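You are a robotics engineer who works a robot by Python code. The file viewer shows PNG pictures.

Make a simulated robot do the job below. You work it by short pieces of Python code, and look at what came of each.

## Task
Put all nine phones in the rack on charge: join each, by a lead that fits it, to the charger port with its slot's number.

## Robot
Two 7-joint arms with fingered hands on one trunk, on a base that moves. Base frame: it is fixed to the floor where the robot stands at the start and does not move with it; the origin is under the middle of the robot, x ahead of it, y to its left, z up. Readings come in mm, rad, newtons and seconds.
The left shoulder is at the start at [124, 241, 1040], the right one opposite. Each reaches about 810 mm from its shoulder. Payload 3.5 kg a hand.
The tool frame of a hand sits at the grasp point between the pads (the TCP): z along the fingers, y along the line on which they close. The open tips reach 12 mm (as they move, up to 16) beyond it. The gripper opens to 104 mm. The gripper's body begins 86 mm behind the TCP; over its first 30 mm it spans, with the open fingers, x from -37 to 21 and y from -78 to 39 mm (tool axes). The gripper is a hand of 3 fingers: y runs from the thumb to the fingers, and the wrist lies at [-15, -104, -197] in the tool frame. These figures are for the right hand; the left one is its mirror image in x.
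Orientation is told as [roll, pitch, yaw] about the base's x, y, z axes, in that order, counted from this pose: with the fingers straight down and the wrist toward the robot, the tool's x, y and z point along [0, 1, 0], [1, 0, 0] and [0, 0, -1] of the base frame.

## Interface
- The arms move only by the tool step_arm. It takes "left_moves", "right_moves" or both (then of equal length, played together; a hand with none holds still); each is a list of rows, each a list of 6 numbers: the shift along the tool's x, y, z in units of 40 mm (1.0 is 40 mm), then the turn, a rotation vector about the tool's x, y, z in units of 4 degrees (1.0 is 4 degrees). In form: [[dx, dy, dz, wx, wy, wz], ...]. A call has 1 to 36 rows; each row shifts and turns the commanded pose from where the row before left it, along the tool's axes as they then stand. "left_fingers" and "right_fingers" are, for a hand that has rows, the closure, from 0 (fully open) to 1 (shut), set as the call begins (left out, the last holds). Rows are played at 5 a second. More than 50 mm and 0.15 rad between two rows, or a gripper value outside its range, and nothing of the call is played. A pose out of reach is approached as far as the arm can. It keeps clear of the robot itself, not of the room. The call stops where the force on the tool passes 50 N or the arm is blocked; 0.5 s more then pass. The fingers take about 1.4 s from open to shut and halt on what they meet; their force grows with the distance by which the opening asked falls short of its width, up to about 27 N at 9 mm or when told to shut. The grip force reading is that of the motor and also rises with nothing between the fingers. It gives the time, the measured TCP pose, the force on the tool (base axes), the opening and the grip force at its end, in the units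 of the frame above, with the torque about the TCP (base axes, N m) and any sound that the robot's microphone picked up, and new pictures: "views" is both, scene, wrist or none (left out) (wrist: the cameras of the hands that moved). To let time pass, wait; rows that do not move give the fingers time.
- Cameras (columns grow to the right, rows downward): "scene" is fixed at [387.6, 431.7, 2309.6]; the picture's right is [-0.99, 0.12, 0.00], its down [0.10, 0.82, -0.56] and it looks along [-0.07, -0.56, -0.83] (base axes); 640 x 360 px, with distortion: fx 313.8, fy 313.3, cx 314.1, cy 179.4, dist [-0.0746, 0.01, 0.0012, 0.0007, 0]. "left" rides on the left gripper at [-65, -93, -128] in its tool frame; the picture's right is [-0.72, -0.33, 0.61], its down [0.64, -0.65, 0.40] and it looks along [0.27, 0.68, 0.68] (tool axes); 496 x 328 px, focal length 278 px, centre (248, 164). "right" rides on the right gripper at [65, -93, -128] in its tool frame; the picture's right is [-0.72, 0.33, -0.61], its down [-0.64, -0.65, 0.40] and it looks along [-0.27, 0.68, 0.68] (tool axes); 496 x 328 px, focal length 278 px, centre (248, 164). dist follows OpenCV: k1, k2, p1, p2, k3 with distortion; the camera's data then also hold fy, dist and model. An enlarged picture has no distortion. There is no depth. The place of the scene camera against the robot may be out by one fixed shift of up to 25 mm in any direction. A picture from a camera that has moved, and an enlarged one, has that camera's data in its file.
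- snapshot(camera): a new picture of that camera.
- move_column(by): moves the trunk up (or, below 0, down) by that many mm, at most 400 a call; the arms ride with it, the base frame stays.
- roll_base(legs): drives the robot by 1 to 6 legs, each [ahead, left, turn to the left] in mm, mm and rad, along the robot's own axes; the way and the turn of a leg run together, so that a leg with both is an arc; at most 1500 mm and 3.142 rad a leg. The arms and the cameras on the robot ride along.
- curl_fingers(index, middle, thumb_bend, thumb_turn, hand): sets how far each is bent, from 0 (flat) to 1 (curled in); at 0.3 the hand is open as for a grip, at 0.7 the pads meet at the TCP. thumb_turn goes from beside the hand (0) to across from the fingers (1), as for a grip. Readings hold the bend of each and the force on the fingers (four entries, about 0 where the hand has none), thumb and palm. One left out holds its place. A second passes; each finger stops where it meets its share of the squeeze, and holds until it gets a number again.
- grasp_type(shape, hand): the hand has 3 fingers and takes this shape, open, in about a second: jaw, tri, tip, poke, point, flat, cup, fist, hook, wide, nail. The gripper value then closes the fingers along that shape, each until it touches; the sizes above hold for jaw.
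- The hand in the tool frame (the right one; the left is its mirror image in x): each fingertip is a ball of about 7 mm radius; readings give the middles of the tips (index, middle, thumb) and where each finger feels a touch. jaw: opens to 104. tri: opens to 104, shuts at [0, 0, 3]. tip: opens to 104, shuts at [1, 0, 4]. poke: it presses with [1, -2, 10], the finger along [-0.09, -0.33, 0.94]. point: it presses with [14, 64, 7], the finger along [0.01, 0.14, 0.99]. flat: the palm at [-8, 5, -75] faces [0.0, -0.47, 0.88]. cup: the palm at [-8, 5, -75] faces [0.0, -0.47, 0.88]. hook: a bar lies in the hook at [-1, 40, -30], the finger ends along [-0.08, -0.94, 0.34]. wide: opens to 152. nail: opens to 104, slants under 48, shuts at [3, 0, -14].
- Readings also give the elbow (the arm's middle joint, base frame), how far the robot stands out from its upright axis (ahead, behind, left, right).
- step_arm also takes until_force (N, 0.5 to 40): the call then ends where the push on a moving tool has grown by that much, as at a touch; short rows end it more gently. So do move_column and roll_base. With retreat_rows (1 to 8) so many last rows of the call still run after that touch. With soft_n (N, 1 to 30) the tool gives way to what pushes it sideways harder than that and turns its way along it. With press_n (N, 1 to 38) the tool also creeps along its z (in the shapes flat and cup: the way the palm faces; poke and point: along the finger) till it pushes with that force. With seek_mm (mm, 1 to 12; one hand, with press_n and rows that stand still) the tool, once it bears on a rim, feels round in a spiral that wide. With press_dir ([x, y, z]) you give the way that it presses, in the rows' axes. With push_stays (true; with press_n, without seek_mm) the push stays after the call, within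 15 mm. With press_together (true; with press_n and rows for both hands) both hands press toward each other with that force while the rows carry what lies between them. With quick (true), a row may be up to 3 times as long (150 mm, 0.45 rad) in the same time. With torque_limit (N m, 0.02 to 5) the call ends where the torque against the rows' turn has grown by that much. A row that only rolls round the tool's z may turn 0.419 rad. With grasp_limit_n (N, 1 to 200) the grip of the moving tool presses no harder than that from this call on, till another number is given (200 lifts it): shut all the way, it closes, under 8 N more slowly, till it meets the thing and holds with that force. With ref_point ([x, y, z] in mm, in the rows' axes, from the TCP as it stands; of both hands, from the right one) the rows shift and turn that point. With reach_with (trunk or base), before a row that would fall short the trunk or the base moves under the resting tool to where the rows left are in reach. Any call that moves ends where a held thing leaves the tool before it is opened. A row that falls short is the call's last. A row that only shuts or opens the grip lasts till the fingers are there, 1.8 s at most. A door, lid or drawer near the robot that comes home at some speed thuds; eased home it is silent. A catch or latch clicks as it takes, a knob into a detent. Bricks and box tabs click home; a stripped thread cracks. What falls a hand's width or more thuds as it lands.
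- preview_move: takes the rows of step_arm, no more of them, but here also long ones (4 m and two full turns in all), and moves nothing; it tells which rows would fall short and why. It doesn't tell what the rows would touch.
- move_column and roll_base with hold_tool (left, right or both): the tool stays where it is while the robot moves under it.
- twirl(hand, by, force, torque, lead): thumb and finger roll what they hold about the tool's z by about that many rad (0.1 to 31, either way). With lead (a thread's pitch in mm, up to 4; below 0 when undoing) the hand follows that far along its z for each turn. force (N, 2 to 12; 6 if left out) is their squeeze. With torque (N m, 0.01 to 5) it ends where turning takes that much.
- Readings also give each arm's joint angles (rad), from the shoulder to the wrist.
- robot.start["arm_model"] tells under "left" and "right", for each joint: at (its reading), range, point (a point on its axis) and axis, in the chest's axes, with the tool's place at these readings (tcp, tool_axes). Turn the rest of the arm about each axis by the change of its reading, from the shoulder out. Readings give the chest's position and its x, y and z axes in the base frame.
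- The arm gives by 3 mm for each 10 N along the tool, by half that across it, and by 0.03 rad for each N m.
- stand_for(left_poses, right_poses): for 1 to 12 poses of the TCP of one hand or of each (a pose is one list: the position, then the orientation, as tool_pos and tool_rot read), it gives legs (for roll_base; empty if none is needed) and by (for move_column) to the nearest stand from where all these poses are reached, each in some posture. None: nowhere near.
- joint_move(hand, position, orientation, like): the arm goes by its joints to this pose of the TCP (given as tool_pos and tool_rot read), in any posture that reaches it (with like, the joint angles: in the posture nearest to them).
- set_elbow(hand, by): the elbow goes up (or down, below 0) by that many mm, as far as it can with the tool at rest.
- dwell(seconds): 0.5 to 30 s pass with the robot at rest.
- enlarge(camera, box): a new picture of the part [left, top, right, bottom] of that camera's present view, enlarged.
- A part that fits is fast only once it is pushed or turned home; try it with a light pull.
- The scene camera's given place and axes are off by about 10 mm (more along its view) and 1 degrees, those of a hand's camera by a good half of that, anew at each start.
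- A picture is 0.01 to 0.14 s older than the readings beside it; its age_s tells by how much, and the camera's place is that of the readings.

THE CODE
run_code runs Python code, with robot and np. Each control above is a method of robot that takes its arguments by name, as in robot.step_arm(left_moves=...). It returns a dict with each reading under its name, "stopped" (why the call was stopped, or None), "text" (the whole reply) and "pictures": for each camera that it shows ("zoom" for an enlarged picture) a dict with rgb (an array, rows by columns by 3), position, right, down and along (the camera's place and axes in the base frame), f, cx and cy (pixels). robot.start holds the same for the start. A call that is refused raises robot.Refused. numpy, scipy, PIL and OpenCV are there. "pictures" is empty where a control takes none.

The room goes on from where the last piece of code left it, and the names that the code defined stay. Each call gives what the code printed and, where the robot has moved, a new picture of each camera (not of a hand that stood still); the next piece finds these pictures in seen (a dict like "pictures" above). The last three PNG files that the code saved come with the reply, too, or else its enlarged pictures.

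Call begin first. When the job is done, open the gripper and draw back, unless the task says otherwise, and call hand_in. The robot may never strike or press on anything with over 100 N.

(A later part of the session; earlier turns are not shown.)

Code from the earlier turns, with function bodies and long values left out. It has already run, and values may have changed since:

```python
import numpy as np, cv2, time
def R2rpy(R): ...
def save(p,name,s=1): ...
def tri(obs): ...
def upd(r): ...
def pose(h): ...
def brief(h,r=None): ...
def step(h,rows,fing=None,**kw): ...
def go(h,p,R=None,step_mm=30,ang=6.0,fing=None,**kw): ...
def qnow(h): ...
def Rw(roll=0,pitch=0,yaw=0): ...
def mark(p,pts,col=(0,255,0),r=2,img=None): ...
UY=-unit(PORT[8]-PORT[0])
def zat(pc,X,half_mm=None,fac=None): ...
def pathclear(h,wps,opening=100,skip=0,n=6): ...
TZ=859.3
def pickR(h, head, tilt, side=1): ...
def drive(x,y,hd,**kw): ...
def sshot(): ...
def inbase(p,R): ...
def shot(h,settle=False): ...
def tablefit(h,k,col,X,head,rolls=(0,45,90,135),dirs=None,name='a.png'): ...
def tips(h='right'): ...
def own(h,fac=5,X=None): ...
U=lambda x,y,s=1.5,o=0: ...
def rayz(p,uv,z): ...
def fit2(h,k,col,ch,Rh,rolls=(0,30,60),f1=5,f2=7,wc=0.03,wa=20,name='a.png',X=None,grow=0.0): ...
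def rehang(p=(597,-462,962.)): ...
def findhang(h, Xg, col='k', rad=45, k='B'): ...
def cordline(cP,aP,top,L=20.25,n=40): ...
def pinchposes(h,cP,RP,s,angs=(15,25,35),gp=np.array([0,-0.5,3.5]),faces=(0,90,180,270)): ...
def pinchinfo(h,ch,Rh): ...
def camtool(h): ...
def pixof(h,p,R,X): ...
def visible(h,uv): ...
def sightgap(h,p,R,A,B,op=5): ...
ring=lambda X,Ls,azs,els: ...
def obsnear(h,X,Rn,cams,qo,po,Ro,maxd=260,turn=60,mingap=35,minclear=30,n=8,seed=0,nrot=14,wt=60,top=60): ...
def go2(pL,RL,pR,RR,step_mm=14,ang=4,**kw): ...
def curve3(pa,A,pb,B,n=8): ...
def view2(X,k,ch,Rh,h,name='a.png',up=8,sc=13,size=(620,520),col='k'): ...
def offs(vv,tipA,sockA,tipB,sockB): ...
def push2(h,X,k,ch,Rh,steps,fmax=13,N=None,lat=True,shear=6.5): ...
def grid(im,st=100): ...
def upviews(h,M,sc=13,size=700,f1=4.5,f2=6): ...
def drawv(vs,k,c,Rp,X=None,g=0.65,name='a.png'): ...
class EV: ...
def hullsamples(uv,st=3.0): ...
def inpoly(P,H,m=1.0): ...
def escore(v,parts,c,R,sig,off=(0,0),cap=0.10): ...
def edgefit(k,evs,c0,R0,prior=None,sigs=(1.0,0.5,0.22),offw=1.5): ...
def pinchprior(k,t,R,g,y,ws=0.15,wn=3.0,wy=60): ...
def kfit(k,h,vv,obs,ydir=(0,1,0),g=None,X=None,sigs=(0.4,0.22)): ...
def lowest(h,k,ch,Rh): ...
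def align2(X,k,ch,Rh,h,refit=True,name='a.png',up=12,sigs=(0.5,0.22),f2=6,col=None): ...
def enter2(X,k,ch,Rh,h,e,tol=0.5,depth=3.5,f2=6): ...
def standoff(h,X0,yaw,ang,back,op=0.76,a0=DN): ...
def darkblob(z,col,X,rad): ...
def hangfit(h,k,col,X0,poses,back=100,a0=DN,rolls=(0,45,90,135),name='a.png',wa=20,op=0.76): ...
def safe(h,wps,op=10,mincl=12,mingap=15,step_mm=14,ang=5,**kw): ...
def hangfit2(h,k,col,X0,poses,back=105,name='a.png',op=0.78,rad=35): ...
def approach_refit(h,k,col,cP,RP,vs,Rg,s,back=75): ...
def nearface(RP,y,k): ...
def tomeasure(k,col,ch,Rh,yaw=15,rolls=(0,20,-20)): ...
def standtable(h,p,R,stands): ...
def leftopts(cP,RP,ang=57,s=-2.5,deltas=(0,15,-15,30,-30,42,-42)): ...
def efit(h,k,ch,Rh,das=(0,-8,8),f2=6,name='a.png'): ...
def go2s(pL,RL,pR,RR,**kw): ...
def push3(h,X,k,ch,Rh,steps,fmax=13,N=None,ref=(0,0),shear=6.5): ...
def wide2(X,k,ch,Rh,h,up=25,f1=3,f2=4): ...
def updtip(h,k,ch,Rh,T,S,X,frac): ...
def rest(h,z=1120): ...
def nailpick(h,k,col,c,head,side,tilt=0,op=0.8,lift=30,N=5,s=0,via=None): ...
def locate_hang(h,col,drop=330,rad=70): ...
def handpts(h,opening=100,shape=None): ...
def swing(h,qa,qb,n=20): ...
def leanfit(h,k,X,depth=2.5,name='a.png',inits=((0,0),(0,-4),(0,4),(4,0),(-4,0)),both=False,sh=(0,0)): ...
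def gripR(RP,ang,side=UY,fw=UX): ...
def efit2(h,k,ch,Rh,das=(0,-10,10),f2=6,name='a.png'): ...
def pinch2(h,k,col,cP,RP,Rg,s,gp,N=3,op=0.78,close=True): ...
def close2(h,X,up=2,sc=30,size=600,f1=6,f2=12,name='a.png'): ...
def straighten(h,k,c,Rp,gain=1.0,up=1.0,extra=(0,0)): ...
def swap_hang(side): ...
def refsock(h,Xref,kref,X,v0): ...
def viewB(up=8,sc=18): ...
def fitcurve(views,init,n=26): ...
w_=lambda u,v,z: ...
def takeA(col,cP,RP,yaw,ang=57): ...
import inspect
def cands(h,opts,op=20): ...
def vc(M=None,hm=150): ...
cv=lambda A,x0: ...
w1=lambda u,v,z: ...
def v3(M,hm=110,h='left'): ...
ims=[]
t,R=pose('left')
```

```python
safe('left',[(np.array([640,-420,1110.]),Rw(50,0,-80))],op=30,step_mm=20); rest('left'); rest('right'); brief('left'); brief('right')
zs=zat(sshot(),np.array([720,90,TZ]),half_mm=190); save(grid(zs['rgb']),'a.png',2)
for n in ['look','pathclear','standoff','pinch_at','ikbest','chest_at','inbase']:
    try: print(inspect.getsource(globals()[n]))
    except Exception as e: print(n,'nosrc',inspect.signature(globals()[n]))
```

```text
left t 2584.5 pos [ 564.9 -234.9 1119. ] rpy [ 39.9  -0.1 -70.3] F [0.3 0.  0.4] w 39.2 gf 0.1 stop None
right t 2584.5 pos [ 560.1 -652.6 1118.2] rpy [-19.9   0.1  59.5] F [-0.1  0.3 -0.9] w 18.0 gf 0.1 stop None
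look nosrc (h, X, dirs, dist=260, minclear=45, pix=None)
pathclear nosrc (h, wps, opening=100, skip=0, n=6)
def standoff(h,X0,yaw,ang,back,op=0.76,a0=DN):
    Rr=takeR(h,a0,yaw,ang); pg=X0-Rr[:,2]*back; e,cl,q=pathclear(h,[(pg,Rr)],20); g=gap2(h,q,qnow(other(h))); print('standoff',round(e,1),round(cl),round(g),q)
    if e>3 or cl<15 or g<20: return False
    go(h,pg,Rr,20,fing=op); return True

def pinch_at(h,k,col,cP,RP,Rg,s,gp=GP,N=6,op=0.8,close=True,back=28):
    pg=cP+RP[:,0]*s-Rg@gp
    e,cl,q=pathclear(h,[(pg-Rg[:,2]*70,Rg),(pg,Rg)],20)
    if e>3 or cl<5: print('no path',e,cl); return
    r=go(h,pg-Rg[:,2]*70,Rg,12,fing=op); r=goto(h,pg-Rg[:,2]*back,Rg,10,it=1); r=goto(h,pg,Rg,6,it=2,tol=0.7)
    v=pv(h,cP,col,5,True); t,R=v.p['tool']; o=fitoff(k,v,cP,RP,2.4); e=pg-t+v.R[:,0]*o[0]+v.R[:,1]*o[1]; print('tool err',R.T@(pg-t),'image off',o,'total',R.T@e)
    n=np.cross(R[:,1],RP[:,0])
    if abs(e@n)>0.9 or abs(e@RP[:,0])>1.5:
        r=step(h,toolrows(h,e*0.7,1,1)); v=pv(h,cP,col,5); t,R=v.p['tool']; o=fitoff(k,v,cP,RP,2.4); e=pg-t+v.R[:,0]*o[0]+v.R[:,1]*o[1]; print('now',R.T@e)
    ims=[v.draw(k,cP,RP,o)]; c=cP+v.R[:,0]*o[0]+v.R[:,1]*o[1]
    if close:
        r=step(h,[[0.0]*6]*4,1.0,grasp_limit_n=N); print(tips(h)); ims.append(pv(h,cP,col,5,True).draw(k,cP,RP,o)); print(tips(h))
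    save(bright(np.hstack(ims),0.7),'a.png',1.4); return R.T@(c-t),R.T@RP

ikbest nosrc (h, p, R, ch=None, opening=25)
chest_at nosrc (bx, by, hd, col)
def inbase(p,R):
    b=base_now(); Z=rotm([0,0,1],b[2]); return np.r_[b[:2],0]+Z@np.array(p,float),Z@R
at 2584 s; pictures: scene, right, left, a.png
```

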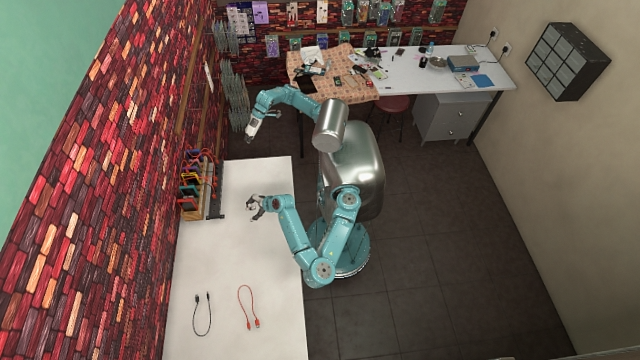

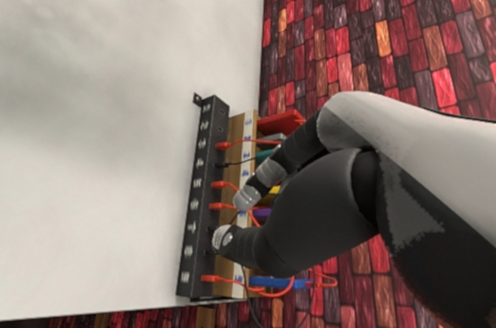

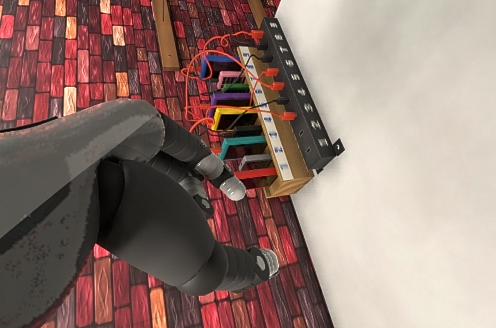

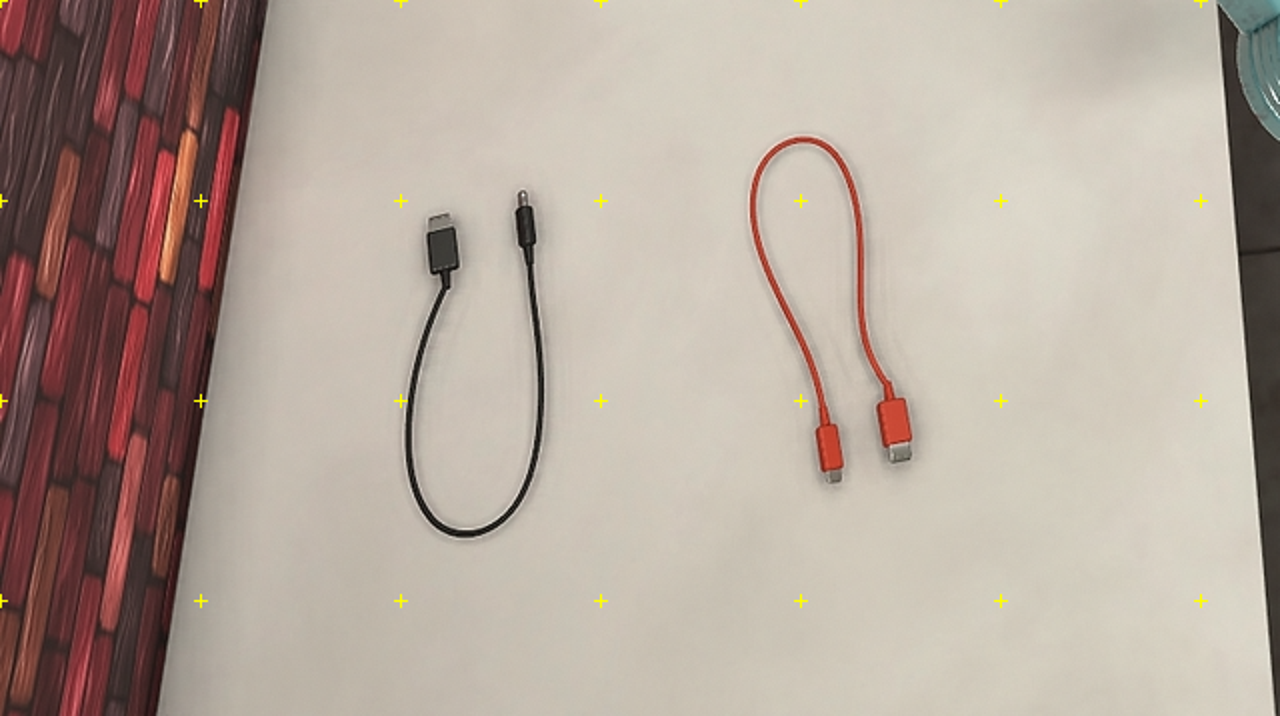

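```python
def onplane(p,uv,z):
    d=p['along']+p['right']*(uv[0]-p['cx'])/p['f']+p['down']*(uv[1]-p['cy'])/p['f']; d=np.array(d); o=np.array(p['position']); return o+d*(z-o[2])/d[2]
PB,PA,PC2,PA2=[onplane(zs,(u/2,v/2),TZ+4) for u,v in [(526,226),(443,248),(829,447),(894,420)]]
hd_=lambda a,b: np.degrees(np.arctan2(*((onplane(zs,np.array(b)/2,TZ+4)-onplane(zs,np.array(a)/2,TZ+4))[[1,0]])))
hB=hd_((530,262),(522,192)); hC2=hd_((823,408),(834,482)); print(PB,hB,PA,PC2,hC2,PA2)
stands=[(by,hd,col) for by,hd in [(-60,0),(0,0),(60,0),(0,0.3),(60,0.3),(60,-0.3)] for col in (280,)]
print(stands)
for side in (1,-1):
    for tilt in (0,15,30):
        Rg=pickR('right',hB,tilt,side); print(side,tilt,np.degrees(R2rpy(Rg)).round(),standtable('right',PB+[0,0,16],Rg,stands))
```

```text
[797.51  13.37 863.3 ] -79.89551683182107 [844.84  19.92 863.3 ] [621.46 155.91 863.3 ] 98.49181530887665 [585.02 146.48 863.3 ]
[(-60, 0, 280), (0, 0, 280), (60, 0, 280), (0, 0.3, 280), (60, 0.3, 280), (60, -0.3, 280)]
1 0 [   0.    0. -170.] [None, None, None, None, None, None]
1 15 [  15.    0. -170.] [None, None, None, None, None, None]
1 30 [  30.    0. -170.] [None, None, None, None, None, None]
-1 0 [ 0.  0. 10.] [None, (0.21, 0.9), (0.45, 0.99), (0.75, -1.26), (0.75, -1.25), None]
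-1 15 [-15.   0.  10.] [None, None, (0.33, 1.04), (0.61, -1.4), (0.59, -1.41), None]
-1 30 [-30.   0.  10.] [None, None, (0.04, -1.03), (0.52, -1.49), (0.48, -1.53), None]
at 2584 s; pictures: none, as the robot has not moved
```

```python
drive(100,0,0.28); print(qnow('right'),qnow('left'))
cB,RB,vs=tablefit('right','B','k',PB,hB,rolls=(0,)); print(qnow('right'))
```

```text
base [101.3, 12.4, 0.292] None
[ 1.41  1.01 -0.74  2.17  1.43 -1.49 -0.1 ] [ 1.76  1.15 -1.24  2.38  1.22 -1.14 -0.12]
-576 [795.73  15.28 865.75] [-78.61   4.33  -7.71] [ 0.65 -0.49 -0.34  0.01]
[ 1.43  0.62 -1.33  1.82  0.37 -1.55  0.37]
at 2594 s; pictures: scene, right, left, a.png
```

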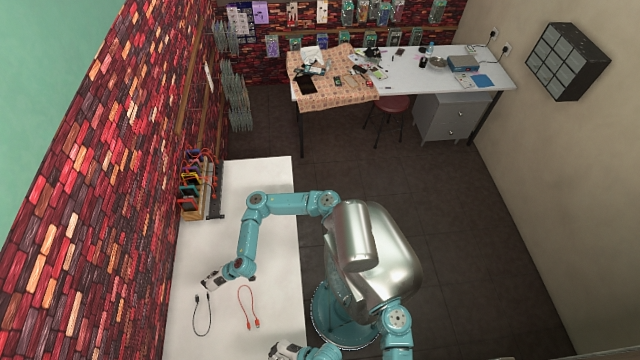

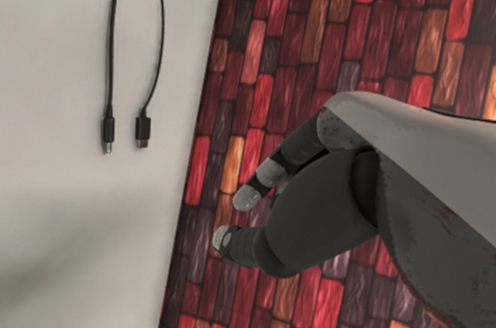

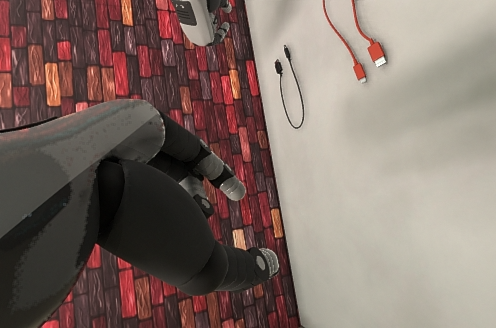

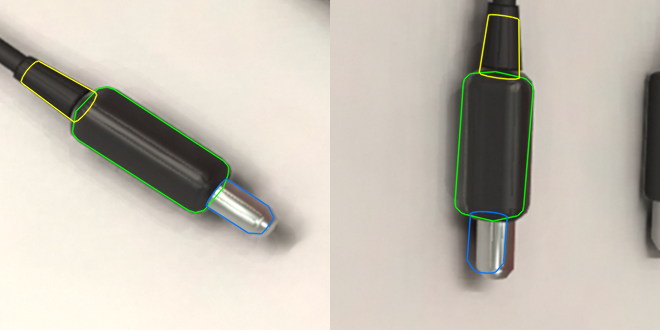

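```python
Rg=pickR('right',-77.5,0,-1); print(pathclear('right',[(cB+[0,0,125],Rg),(cB+[0,0,16],Rg)],20))
nailpick('right','B','k',cB,-77.5,-1,tilt=0,op=0.8,lift=30); print(qnow('right'))
```

```text
(np.float64(0.0006861724194547398), np.float64(10.445733552292722), array([ 1.19,  0.46, -1.03,  1.26,  0.6 , -1.2 ,  0.78]))
on table [ 0.44  0.67 -0.7 ] [0.3, -0.6, 3.5] None ([[2.9, 18.2, -13.9], [-8.8, -3.8, -46.5], [2.0, -17.6, -15.6]], 21.4, [2.3, 0.0, 0.1, 0.0, 0.3, 0.0])
shut [-0.16  0.47 -1.8 ] [0.0, -0.5, 2.7] ([[3.9, 8.0, -13.4], [-8.9, -4.5, -54.0], [2.8, -12.3, -16.0]], 6.2, [5.9, 0.1, 0.0, 0.0, 3.1, 0.0], [[5.8, 7.2, -11.9], None, [2.2, -6.2, -15.0]])
lifted None ([[3.9, 8.0, -13.4], [-9.9, -3.0, -55.8], [2.8, -12.3, -16.0]], 5.8, [3.0, 0.1, 0.1, 0.0, 3.1, 0.0], [[4.5, 2.5, -15.4], None, [2.9, -6.1, -13.9]])
[ 1.19  0.46 -1.03  1.26  0.6  -1.2   0.77]
at 2606 s; pictures: scene, right, a.png
```

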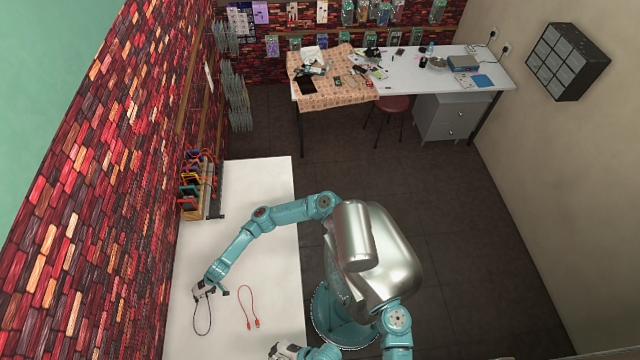

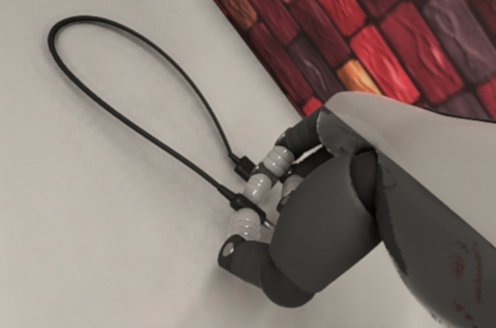

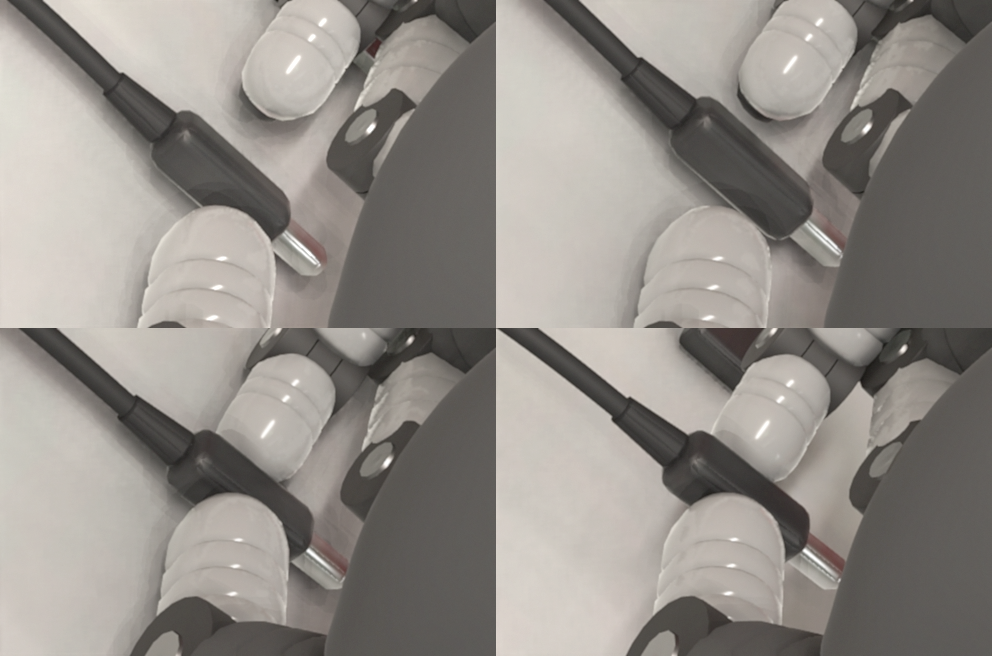

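```python
t,R=pose('right')
cands('right',[([780,30,1000],R)])
safe('right',[(np.array([785,30,1000.]),R)],op=20,step_mm=12); print(tips('right'))
safe('right',[(np.array([775,25,1150.]),Rw(-25,0,35)),(np.array([740,0,1285.]),Rw(-50,0,70))],op=20,step_mm=14); print(tips('right'),qnow('right'))
zs=zat(sshot(),np.array([740,0,1050]),half_mm=260); zl=zat(shot('left'),np.array([760,0,960]),half_mm=160); save(np.hstack([zs['rgb'][:328],zl['rgb']]),'a.png',1.3)
```

```text
[780, 30, 1000] [-0.  0. 12.] 0.0 47 [ 1.37  0.46 -0.97  1.4   0.7  -1.48  0.78] 0.53
([[3.9, 8.0, -13.4], [-8.7, -2.9, -57.2], [3.0, -11.8, -15.0]], 5.4, [4.1, 0.1, 0.0, 0.0, 4.1, 0.1], [[3.9, 3.1, -15.7], None, [3.2, -6.3, -14.9]])
([[3.9, 8.0, -13.4], [-8.7, -2.9, -57.2], [1.9, -11.9, -14.8]], 5.4, [4.1, 0.1, 0.0, 0.0, 4.2, 0.1], [[3.1, 3.1, -14.6], None, [2.6, -5.8, -13.9]]) [ 1.85  0.59 -0.96  1.68  0.95 -1.56 -0.33]
at 2614 s; pictures: scene, right, a.png
```

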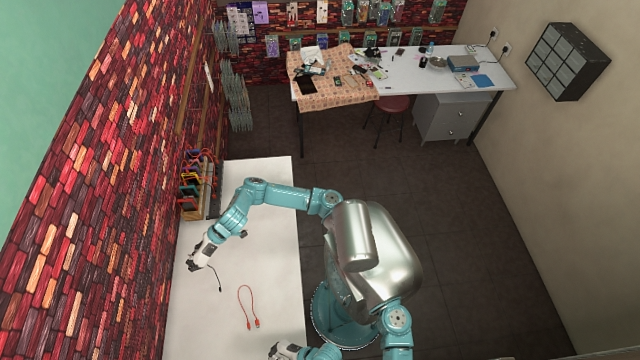

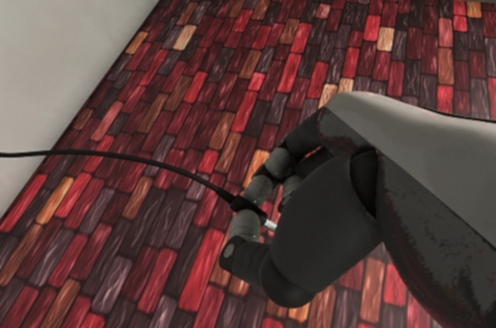

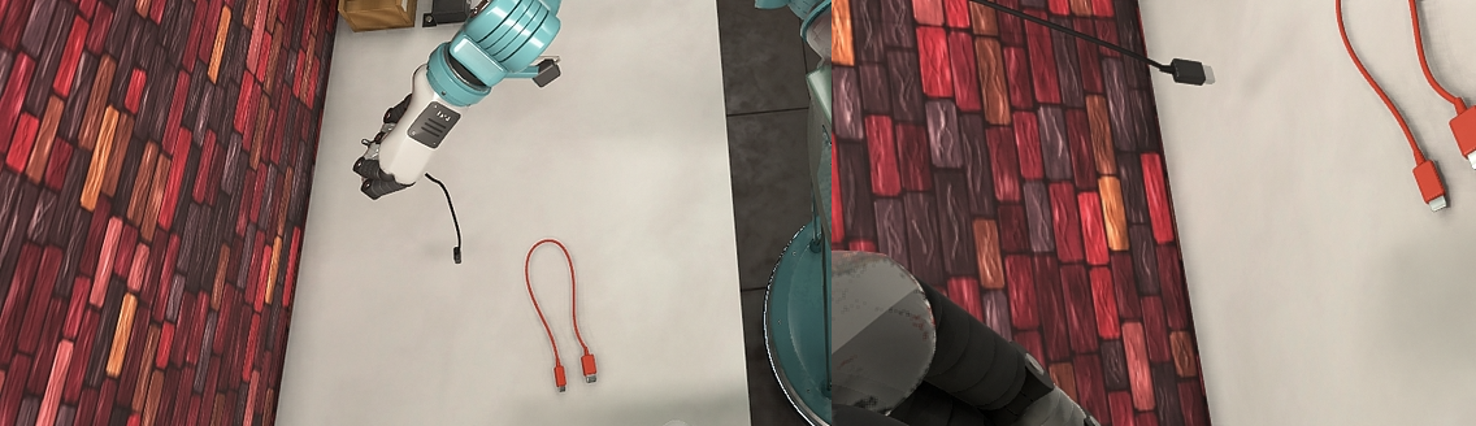

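```python
safe('right',[(np.array([650,-90,1285.]),Rw(-60,0,85))],op=20,step_mm=12)
drive(100,-150,0,hold_tool='right')
safe('right',[inbase([480,20,1280],Rw(-65,0,95))],op=20,step_mm=10); print(tips('right'),qnow('right'),qnow('left')); upd(robot.dwell(seconds=2))
X0=locate_hang('right','k')
```

```text
base [97.2, -146.9, 0.005] None
([[3.8, 7.1, -14.9], [-8.7, -2.9, -57.2], [2.4, -12.0, -15.0]], 6.2, [4.0, 0.0, 0.1, 0.1, 4.0, 0.0], [[3.7, 3.4, -14.1], None, [3.6, -6.3, -14.5]]) [ 1.79  0.41 -0.96  2.11  1.   -1.32 -0.39] [ 1.75  1.15 -1.25  2.38  1.21 -1.13 -0.12]
hanging plug near [ 545.2 -119.4  940.2]
at 2630 s; pictures: scene, right, left, b.png
```

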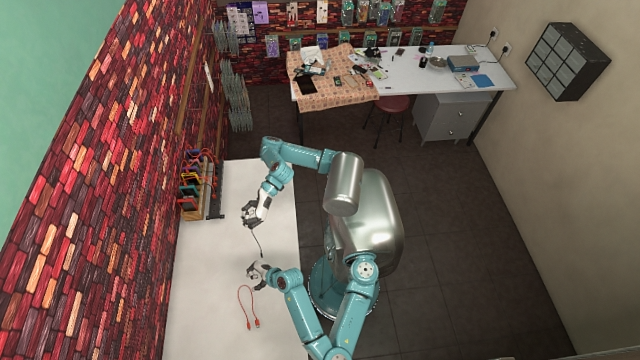

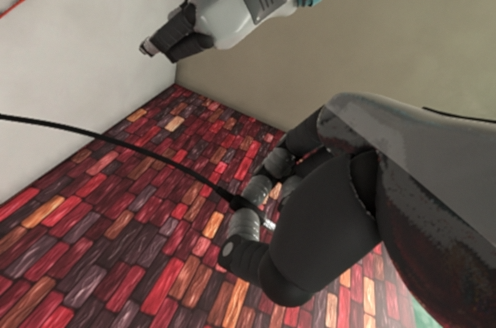

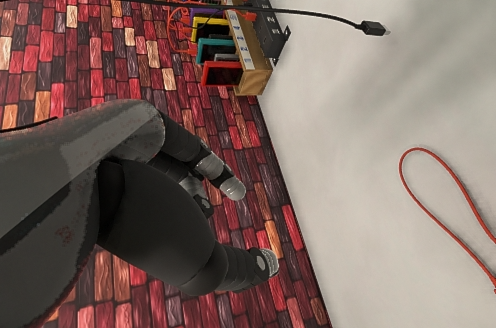

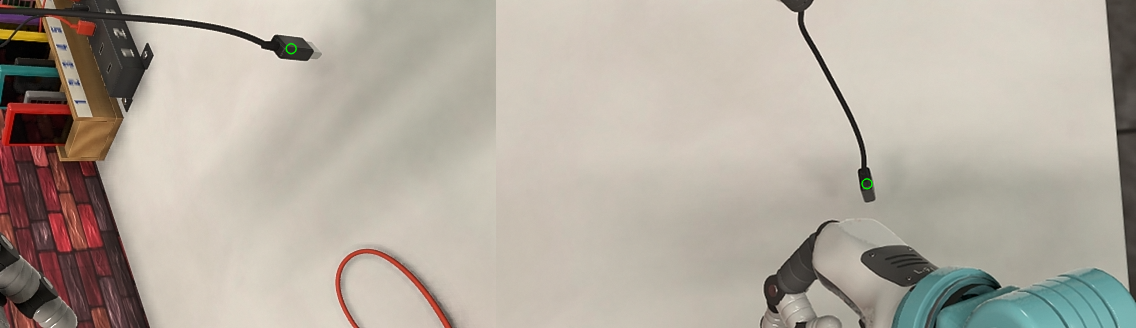

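```python
cP,RP,vs=hangfit2('left','A','k',X0,((-135,50),(-100,48))); opts=leftopts(cP,RP)
```

```text
standoff 0.0 137 186 [ 1.38  1.11 -1.38  2.26  1.99 -0.68 -1.81]
standoff 33.9 135 146 [ 1.03  0.7  -1.01  2.47  0.87 -1.16 -0.51]
-646.0 [ 584.97 -104.25  992.18] [-0.73 -0.54 -0.42] face 139 [-0.92  0.01]
-623.5 [ 586.09 -108.83  992.17] [-0.75 -0.54 -0.38] face 121 [ 0.04 -0.12]
-623.2 [ 586.47 -108.84  992.03] [-0.75 -0.55 -0.37] face 122 [-0.1  -0.04]
0 delta 0 rpy [ -5.  25. -41.] cl 114 jm 0.73 gap 21 [ 1.84  0.34 -1.7   1.5   1.69 -1.28  0.49]
1 delta 15 rpy [ -8.  12. -48.] cl 118 jm 0.81 gap 39 [ 1.81  0.5  -1.67  1.7   1.6  -1.06  0.42]
2 delta -15 rpy [ -1.  38. -32.] cl 112 jm 0.54 gap 19 [ 1.87  0.16 -1.78  1.24  1.81 -1.47  0.49]
3 delta 30 rpy [ -8.  -2. -54.] cl 120 jm 0.68 gap 78 [ 1.75  0.65 -1.66  1.84  1.54 -0.81  0.3 ]
4 delta 42 rpy [ -8. -12. -59.] cl 118 jm 0.62 gap 115 [ 1.69  0.75 -1.66  1.9   1.57 -0.6   0.12]
at 2634 s; pictures: scene, left, a.png
```

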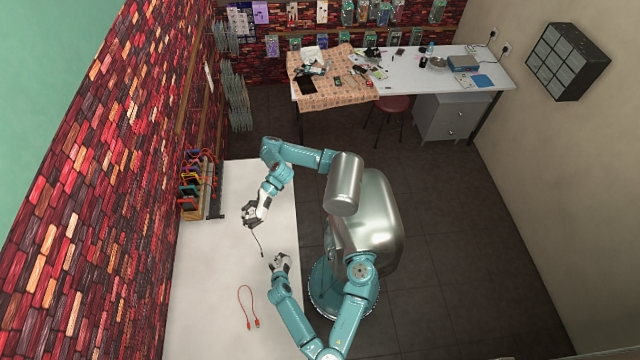

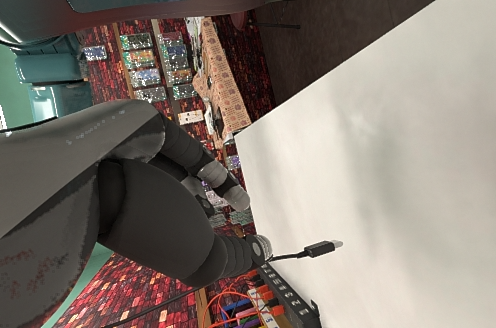

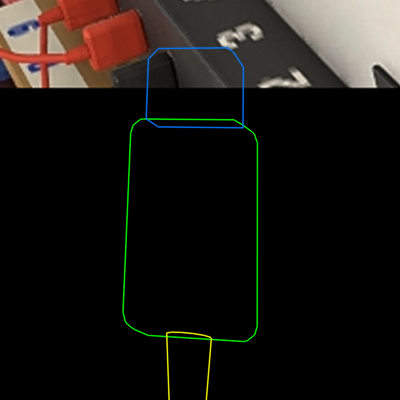

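```python
safe('right',[inbase([520,20,1280],Rw(-65,0,95))],op=20,step_mm=8); upd(robot.dwell(seconds=2.5))
X0=X0+[40,0,0]
cP,RP,vs=hangfit2('left','A','k',X0,((-135,50),(-100,48)),rad=16); opts=leftopts(cP,RP)
```

```text
standoff 0.0 137 186 [ 1.36  1.02 -1.33  2.1   2.05 -0.76 -1.9 ]
standoff 4.3 137 172 [ 1.31  0.82 -1.34  2.47  0.71 -0.95 -0.28]
-232.0 [ 574.86 -108.29  947.01] [ 0.01 -0.01 -1.  ] face 13 [0.06 0.06]
-231.0 [ 574.41 -107.25  947.37] [ 0.01 -0.01 -1.  ] face 13 [-0.01  0.13]
-229.9 [ 574.08 -106.19  948.02] [ 0.04 -0.09 -0.99] face 14 [0.21 0.02]
0 delta 0 rpy [  58.    0. -167.] cl 77 jm 0.35 gap 210 [ 1.16  0.53 -1.09  1.34  2.19 -1.43 -2.65]
1 delta -15 rpy [  58.    0. -152.] cl 76 jm 0.49 gap 213 [ 1.2   0.71 -1.26  1.61  2.25 -1.01 -2.51]
2 delta -30 rpy [  58.   -0. -137.] cl 76 jm 0.67 gap 214 [ 1.18  0.82 -1.32  1.84  2.07 -0.67 -2.22]
3 delta -42 rpy [  58.   -0. -125.] cl 76 jm 0.51 gap 216 [ 1.23  0.87 -1.44  2.    1.69 -0.41 -1.75]
at 2639 s; pictures: scene, right, left, a.png
```

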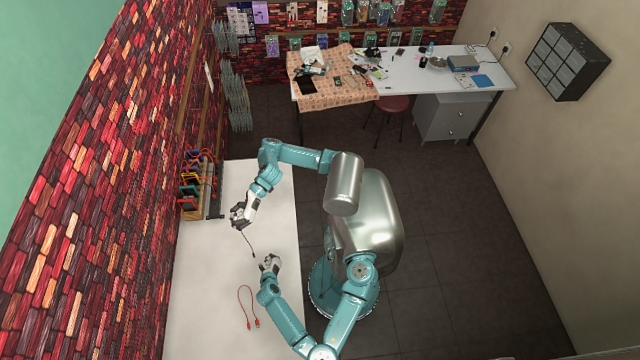

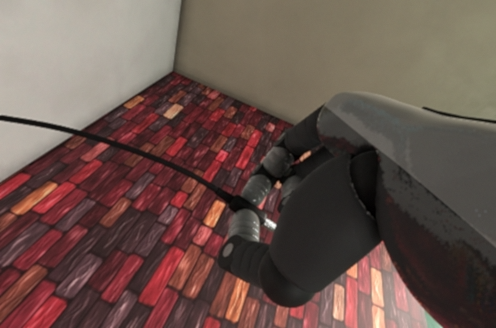

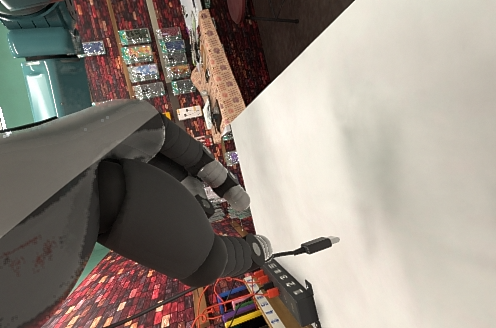

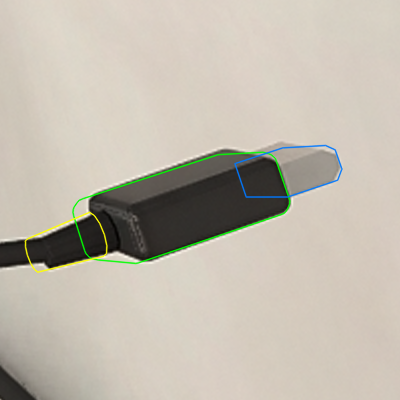

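```python
cands('right',[(inbase([525,10,1280],Rw(0,0,0))[0],Rw(-65,0,y)) for y in (120,130,140)])
t,R=pose('left'); safe('left',[(t-R[:,2]*30,R)],op=20)
safe('right',[inbase([525,15,1280],Rw(-65,0,135))],op=20,step_mm=8,ang=3); upd(robot.dwell(seconds=3)); print(tips('right'))
X0=locate_hang('right','k')
```

```text
[ 622.14 -134.28 1280.  ] [-65.   0. 120.] 0.0 278 [ 1.64  0.49 -0.84  1.79  1.57 -1.04 -1.2 ] 0.72
[ 622.14 -134.28 1280.  ] [-65.  -0. 130.] 0.0 272 [ 1.62  0.46 -0.79  1.66  1.79 -1.11 -1.49] 0.85
[ 622.14 -134.28 1280.  ] [-65.   0. 140.] 0.0 271 [ 1.61  0.41 -0.75  1.5   1.97 -1.23 -1.73] 0.77
([[4.1, 9.0, -13.8], [-8.7, -2.9, -57.2], [2.9, -12.5, -15.0]], 5.3, [4.4, 0.0, 0.0, 0.0, 4.4, 0.0], [[3.0, 2.6, -13.4], None, [3.2, -5.7, -14.3]])
hanging plug near [ 583.2 -123.3  990.2]
at 2647 s; pictures: scene, right, left, b.png
```

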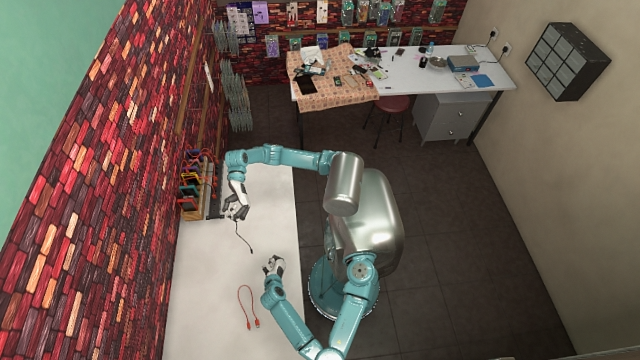

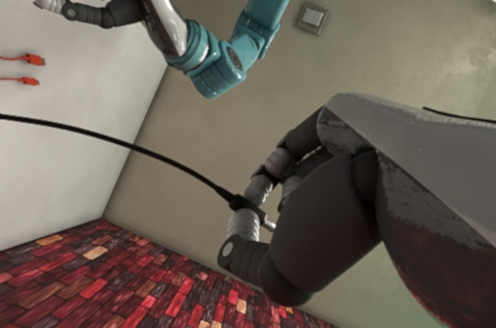

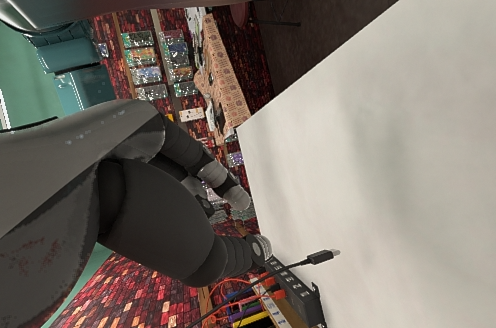

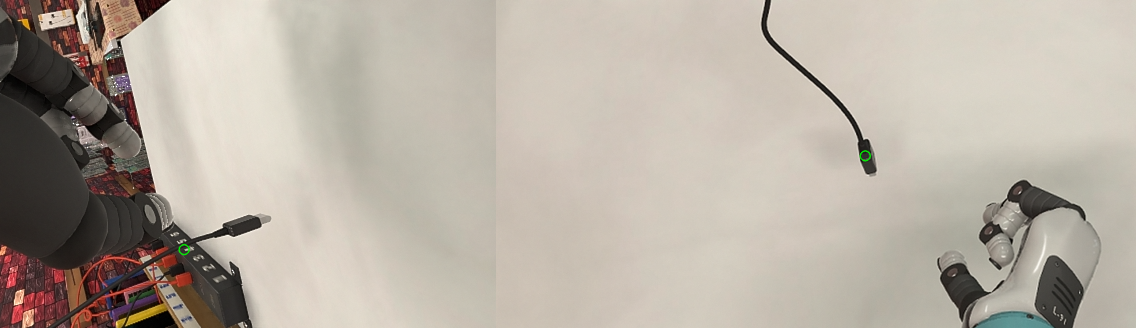

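```python
Xg=np.array([590,-145,945.]); zl=zat(shot('left'),Xg,half_mm=45); zs=zat(sshot(),Xg,fac=12)
def blob(z,col='k',s=9):
    g=np.asarray(z['rgb'],np.float32).sum(2); g=cv2.GaussianBlur(g,(0,0),s); h,w=g.shape; yy,xx=np.mgrid[:h,:w]; g=g+0.6*np.hypot(xx-w/2,yy-h/2); j=np.unravel_index(g.argmin(),g.shape); return (float(j[1]),float(j[0]))
a,b=blob(zl,s=12),blob(zs,s=5); X0,res=tri([(zl,a),(zs,b)]); print(a,b,X0,res)
save(np.hstack([mark(zl,[X0],r=5),mark(zs,[X0],r=5)[:328]]),'b.png')
```

```text
(252.0, 163.0) (318.0, 179.0) [ 590.94 -147.61  942.47] [0.3 0.3]
at 2647 s; pictures: b.png
```

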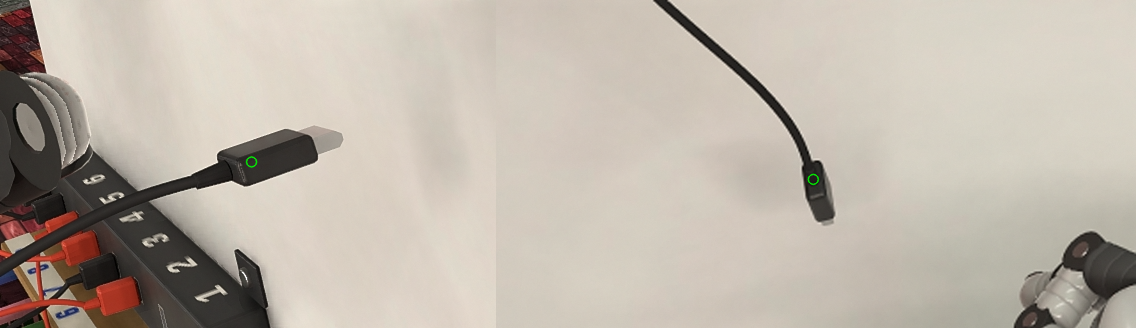

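```python
X0=X0-[0,0,5]
cP,RP,vs=hangfit2('left','A','k',X0,((-140,50),(-108,46)),rad=12); opts=leftopts(cP,RP)
```

```text
standoff 0.0 135 193 [ 1.35  0.9  -1.3   1.98  2.08 -0.84 -1.97]
standoff 0.0 137 169 [ 1.48  0.81 -1.48  2.36  0.9  -0.76 -0.41]
-646.3 [ 589.88 -145.33  940.65] [ 0.01 -0.   -1.  ] face 12 [-0.   -0.02  0.03  0.  ]
-646.3 [ 589.89 -145.3   940.67] [ 0.01 -0.   -1.  ] face 12 [ 0.01 -0.04  0.03 -0.03]
-646.3 [ 589.84 -145.27  940.67] [ 0.01 -0.   -1.  ] face 12 [-0.01 -0.01  0.01 -0.01]
0 delta 0 rpy [  57.    0. -168.] cl 71 jm 0.31 gap 214 [ 1.23  0.4  -1.17  1.19  2.2  -1.43 -2.69]
1 delta -15 rpy [  57.    0. -153.] cl 71 jm 0.46 gap 214 [ 1.28  0.58 -1.36  1.49  2.3  -1.   -2.54]
2 delta -30 rpy [  57.    0. -138.] cl 71 jm 0.73 gap 213 [ 1.28  0.69 -1.44  1.73  2.13 -0.63 -2.25]
3 delta 42 rpy [ 57.  -0. -30.] cl 71 jm 0.19 gap 117 [ 1.8  -0.21 -2.09  1.68  0.73 -1.78  1.13]
4 delta -42 rpy [  57.    0. -126.] cl 71 jm 0.62 gap 213 [ 1.41  0.73 -1.64  1.9   1.79 -0.31 -1.77]
at 2651 s; pictures: scene, left, a.png
```

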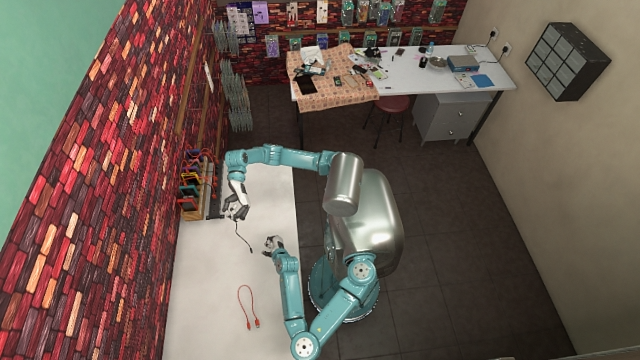

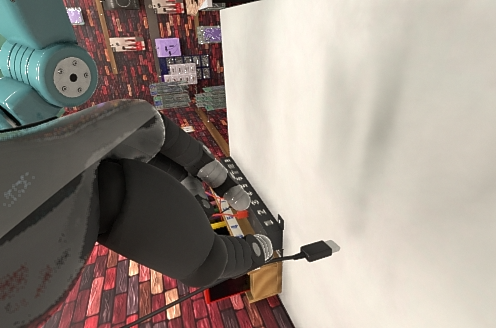

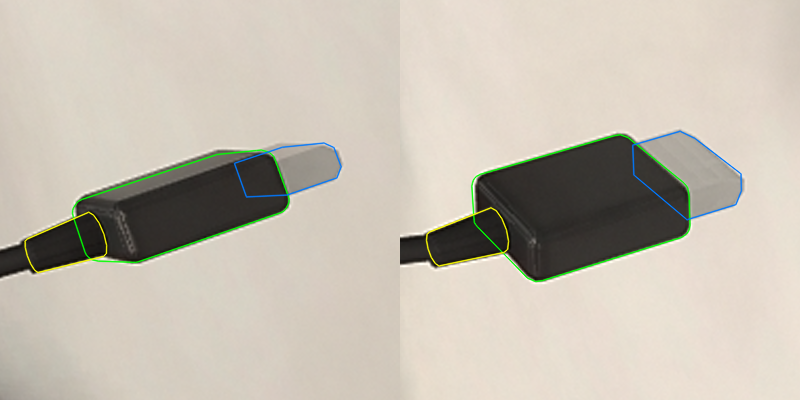

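```python
chA,RhA=takeA('k',cP,RP,-152)
```

```text
tool err [ 0.5   0.1  -1.06] image off [0.87 3.81] total [ 2.31 -2.68  1.  ]
now [ 0.67 -0.06  0.86]
([[-1.8, 10.2, 4.7], [8.9, -4.0, -51.4], [-0.2, -9.3, 2.7]], 4.0, [3.8, 0.0, 0.0, 0.0, 3.8, 0.0], [[-0.3, 5.3, 3.7], None, [-1.0, -3.0, 2.7]])
([[-1.8, 10.2, 4.7], [8.9, -4.0, -51.4], [-0.2, -9.3, 2.7]], 4.0, [3.8, 0.0, 0.0, 0.0, 3.7, 0.0], [[-0.1, 4.6, 3.7], None, [-1.3, -3.7, 2.9]])
([[-0.9, 8.5, 3.9], [7.6, -3.0, -56.8], [-0.2, -9.3, 2.7]], 2.5, [6.1, 0.1, 0.1, 0.0, 6.1, 0.1], [[-0.4, 4.7, 3.8], None, [-1.1, -3.0, 3.0]]) [ 1.28  0.6  -1.36  1.52  2.28 -0.96 -2.51]
at 2663 s; pictures: scene, left, a.png
```

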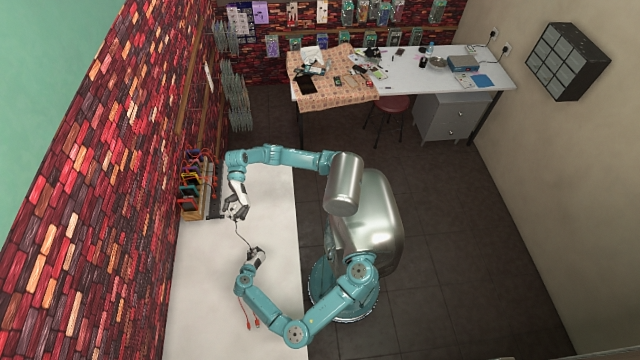

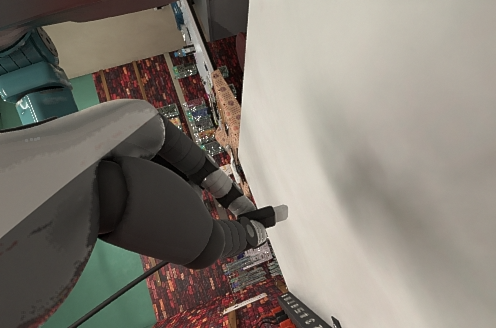

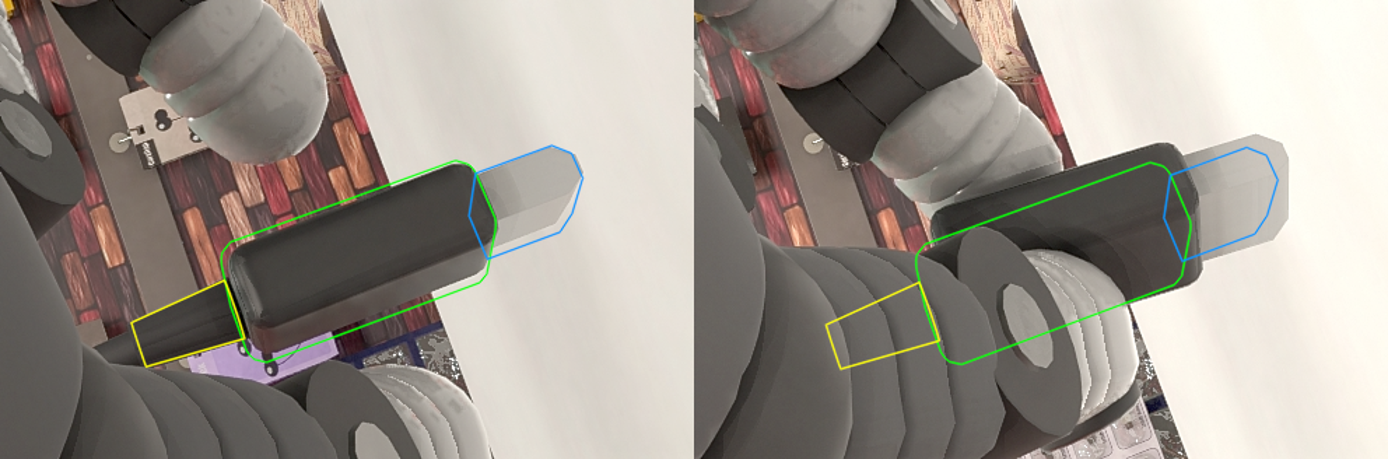

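```python
safe('right',[inbase([510,0,1255],Rw(-60,0,95))],op=10,step_mm=10,ang=4)
swap_hang(-1)
zs=zat(sshot(),inbase([490,0,1100],np.eye(3))[0],half_mm=230); save(zs['rgb'],'a.png',1.6)
```

```text
[ 1.58  0.61 -0.95  1.8   1.32 -1.54  0.39]
[ 1.54  0.69 -1.11  1.45  2.42 -1.07  0.36]
[ 0.87  0.76 -0.79  1.98  1.22 -0.8   0.88]
[ 1.73  0.64 -1.12  1.49  2.4  -1.03  0.58] ([[-0.9, 8.5, 3.9], [7.4, -3.4, -59.2], [-0.2, -9.3, 2.7]], 2.7, [5.8, 0.0, 0.0, 0.0, 5.9, 0.1], [[-0.8, 5.1, 4.3], None, [0.9, -2.6, 3.6]]) ([[4.1, 9.0, -13.8], [-8.7, -2.9, -57.2], [2.6, -12.2, -14.5]], 5.2, [4.2, 0.0, 0.0, 0.0, 4.2, 0.0], [[3.1, 2.4, -13.4], None, [3.5, -5.6, -15.4]])
at 2683 s; pictures: scene, right, left, a.png
```

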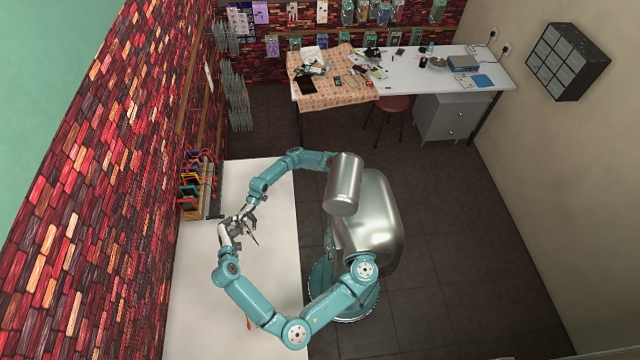

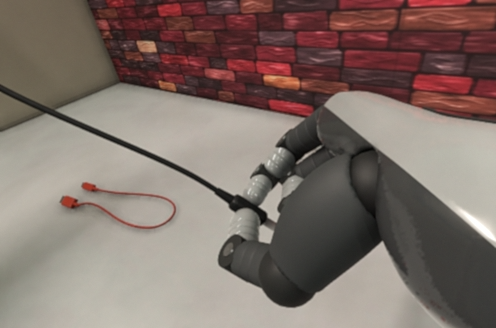

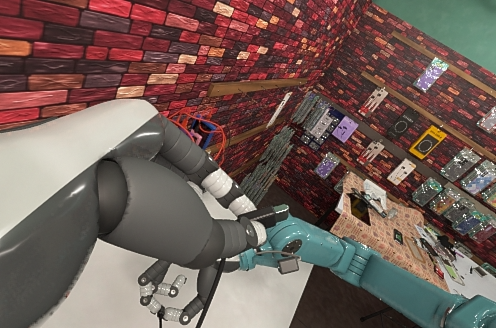

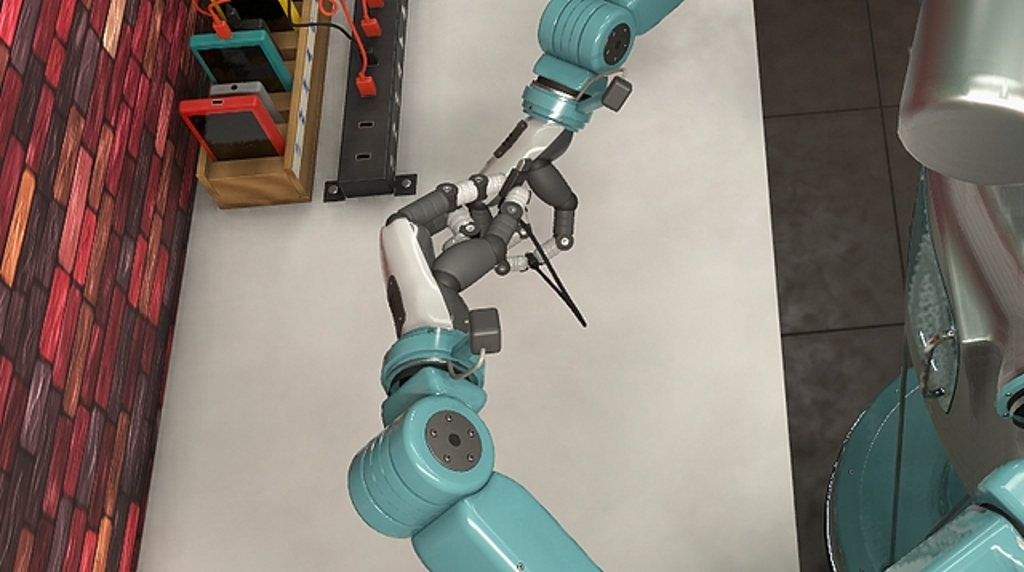

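```python
tl,Rl=pose('left'); tail=tl+Rl@(chA-RhA[:,0]*35); print(tail,Rl@RhA[:,0])
Rr=inbase([0,0,0],Rw(70,-5,15))[1]; P=np.r_[tail[:2],952]; pr_=P-Rr@np.array([3,-2,-14.])
safe('right',[(pr_,Rr)],op=10,step_mm=8,until_force=3); brief('right'); print(tips('right'),tips('left'))
i1=own('right',2)['rgb']
r=step('right',[[0.0]*6]*5,0.62); i2=own('right',2)['rgb']; print(tips('right'))
save(np.hstack([i1,i2]),'a.png',1.2)
```

```text
[ 582.93 -112.24 1262.35] [-0.56 -0.57  0.6 ]
right t 2687.9 pos [581.1 -98.5 945.2] rpy [69.7 -4.8 15.4] F [ 0.5  1.  -0.4] w 5.2 gf 4.7 stop None
([[4.1, 9.0, -13.8], [-8.7, -2.9, -57.2], [2.6, -12.2, -14.5]], 5.2, [4.2, 0.1, 0.0, 0.0, 4.1, 0.0], [[3.0, 3.2, -14.3], None, [3.2, -6.0, -14.7]]) ([[-0.9, 8.5, 3.9], [7.4, -3.4, -59.2], [-0.2, -9.3, 2.7]], 2.3, [5.9, 0.1, 0.0, 0.1, 6.0, 0.0], [[-1.3, 4.7, 4.0], None, [0.5, -3.1, 3.3]])
([[1.1, 26.7, -13.8], [-9.3, -3.4, -46.0], [2.3, -28.3, -15.0]], 40.1, [0.1, 0.0, 0.1, 0.0, 0.0, 0.1], [[3.0, 3.2, -14.3], None, [3.2, -6.0, -14.7]])
at 2690 s; pictures: scene, right, a.png
```

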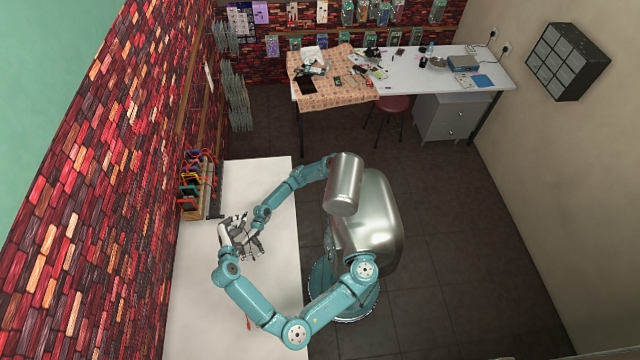

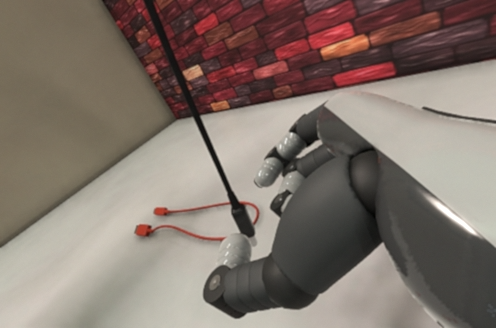

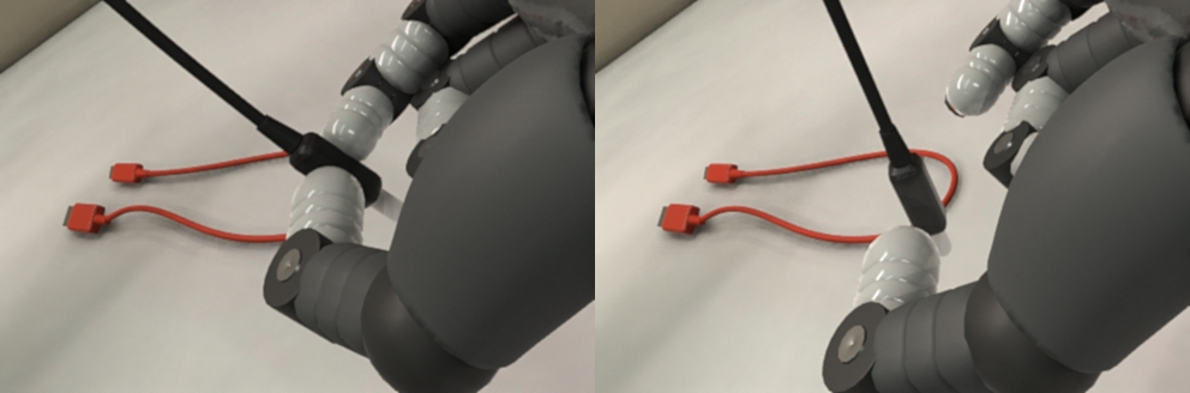

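```python
t,R=pose('right'); r=go('right',t-R[:,2]*90,None,10,until_force=3); brief('right')
X0=np.r_[tail[:2],945.]
upd(robot.grasp_type(shape='tip',hand='right')); step('right',[[0.0]*6]*2,0.78)
safe('right',[(X0+[-40,-110,70],Rw(15,0,35)),(X0+[-85,-30,95],Rw(-30,0,60))],op=20,step_mm=18,ang=6); print(qnow('right'))
zl=zat(shot('right'),X0,half_mm=45); zs=zat(sshot(),X0,fac=12); save(np.hstack([mark(zl,[X0],r=5),mark(zs,[X0],r=5)[:328]]),'b.png')
```

```text
right t 2695.2 pos [ 600.4 -178.8  972.7] rpy [70.  -5.1 15.2] F [ 0.2 -0.6  0.6] w 40.1 gf 0.1 stop None
[ 1.58  0.3  -1.36  2.33  0.78 -1.71  0.63]
at 2703 s; pictures: scene, right, b.png
```

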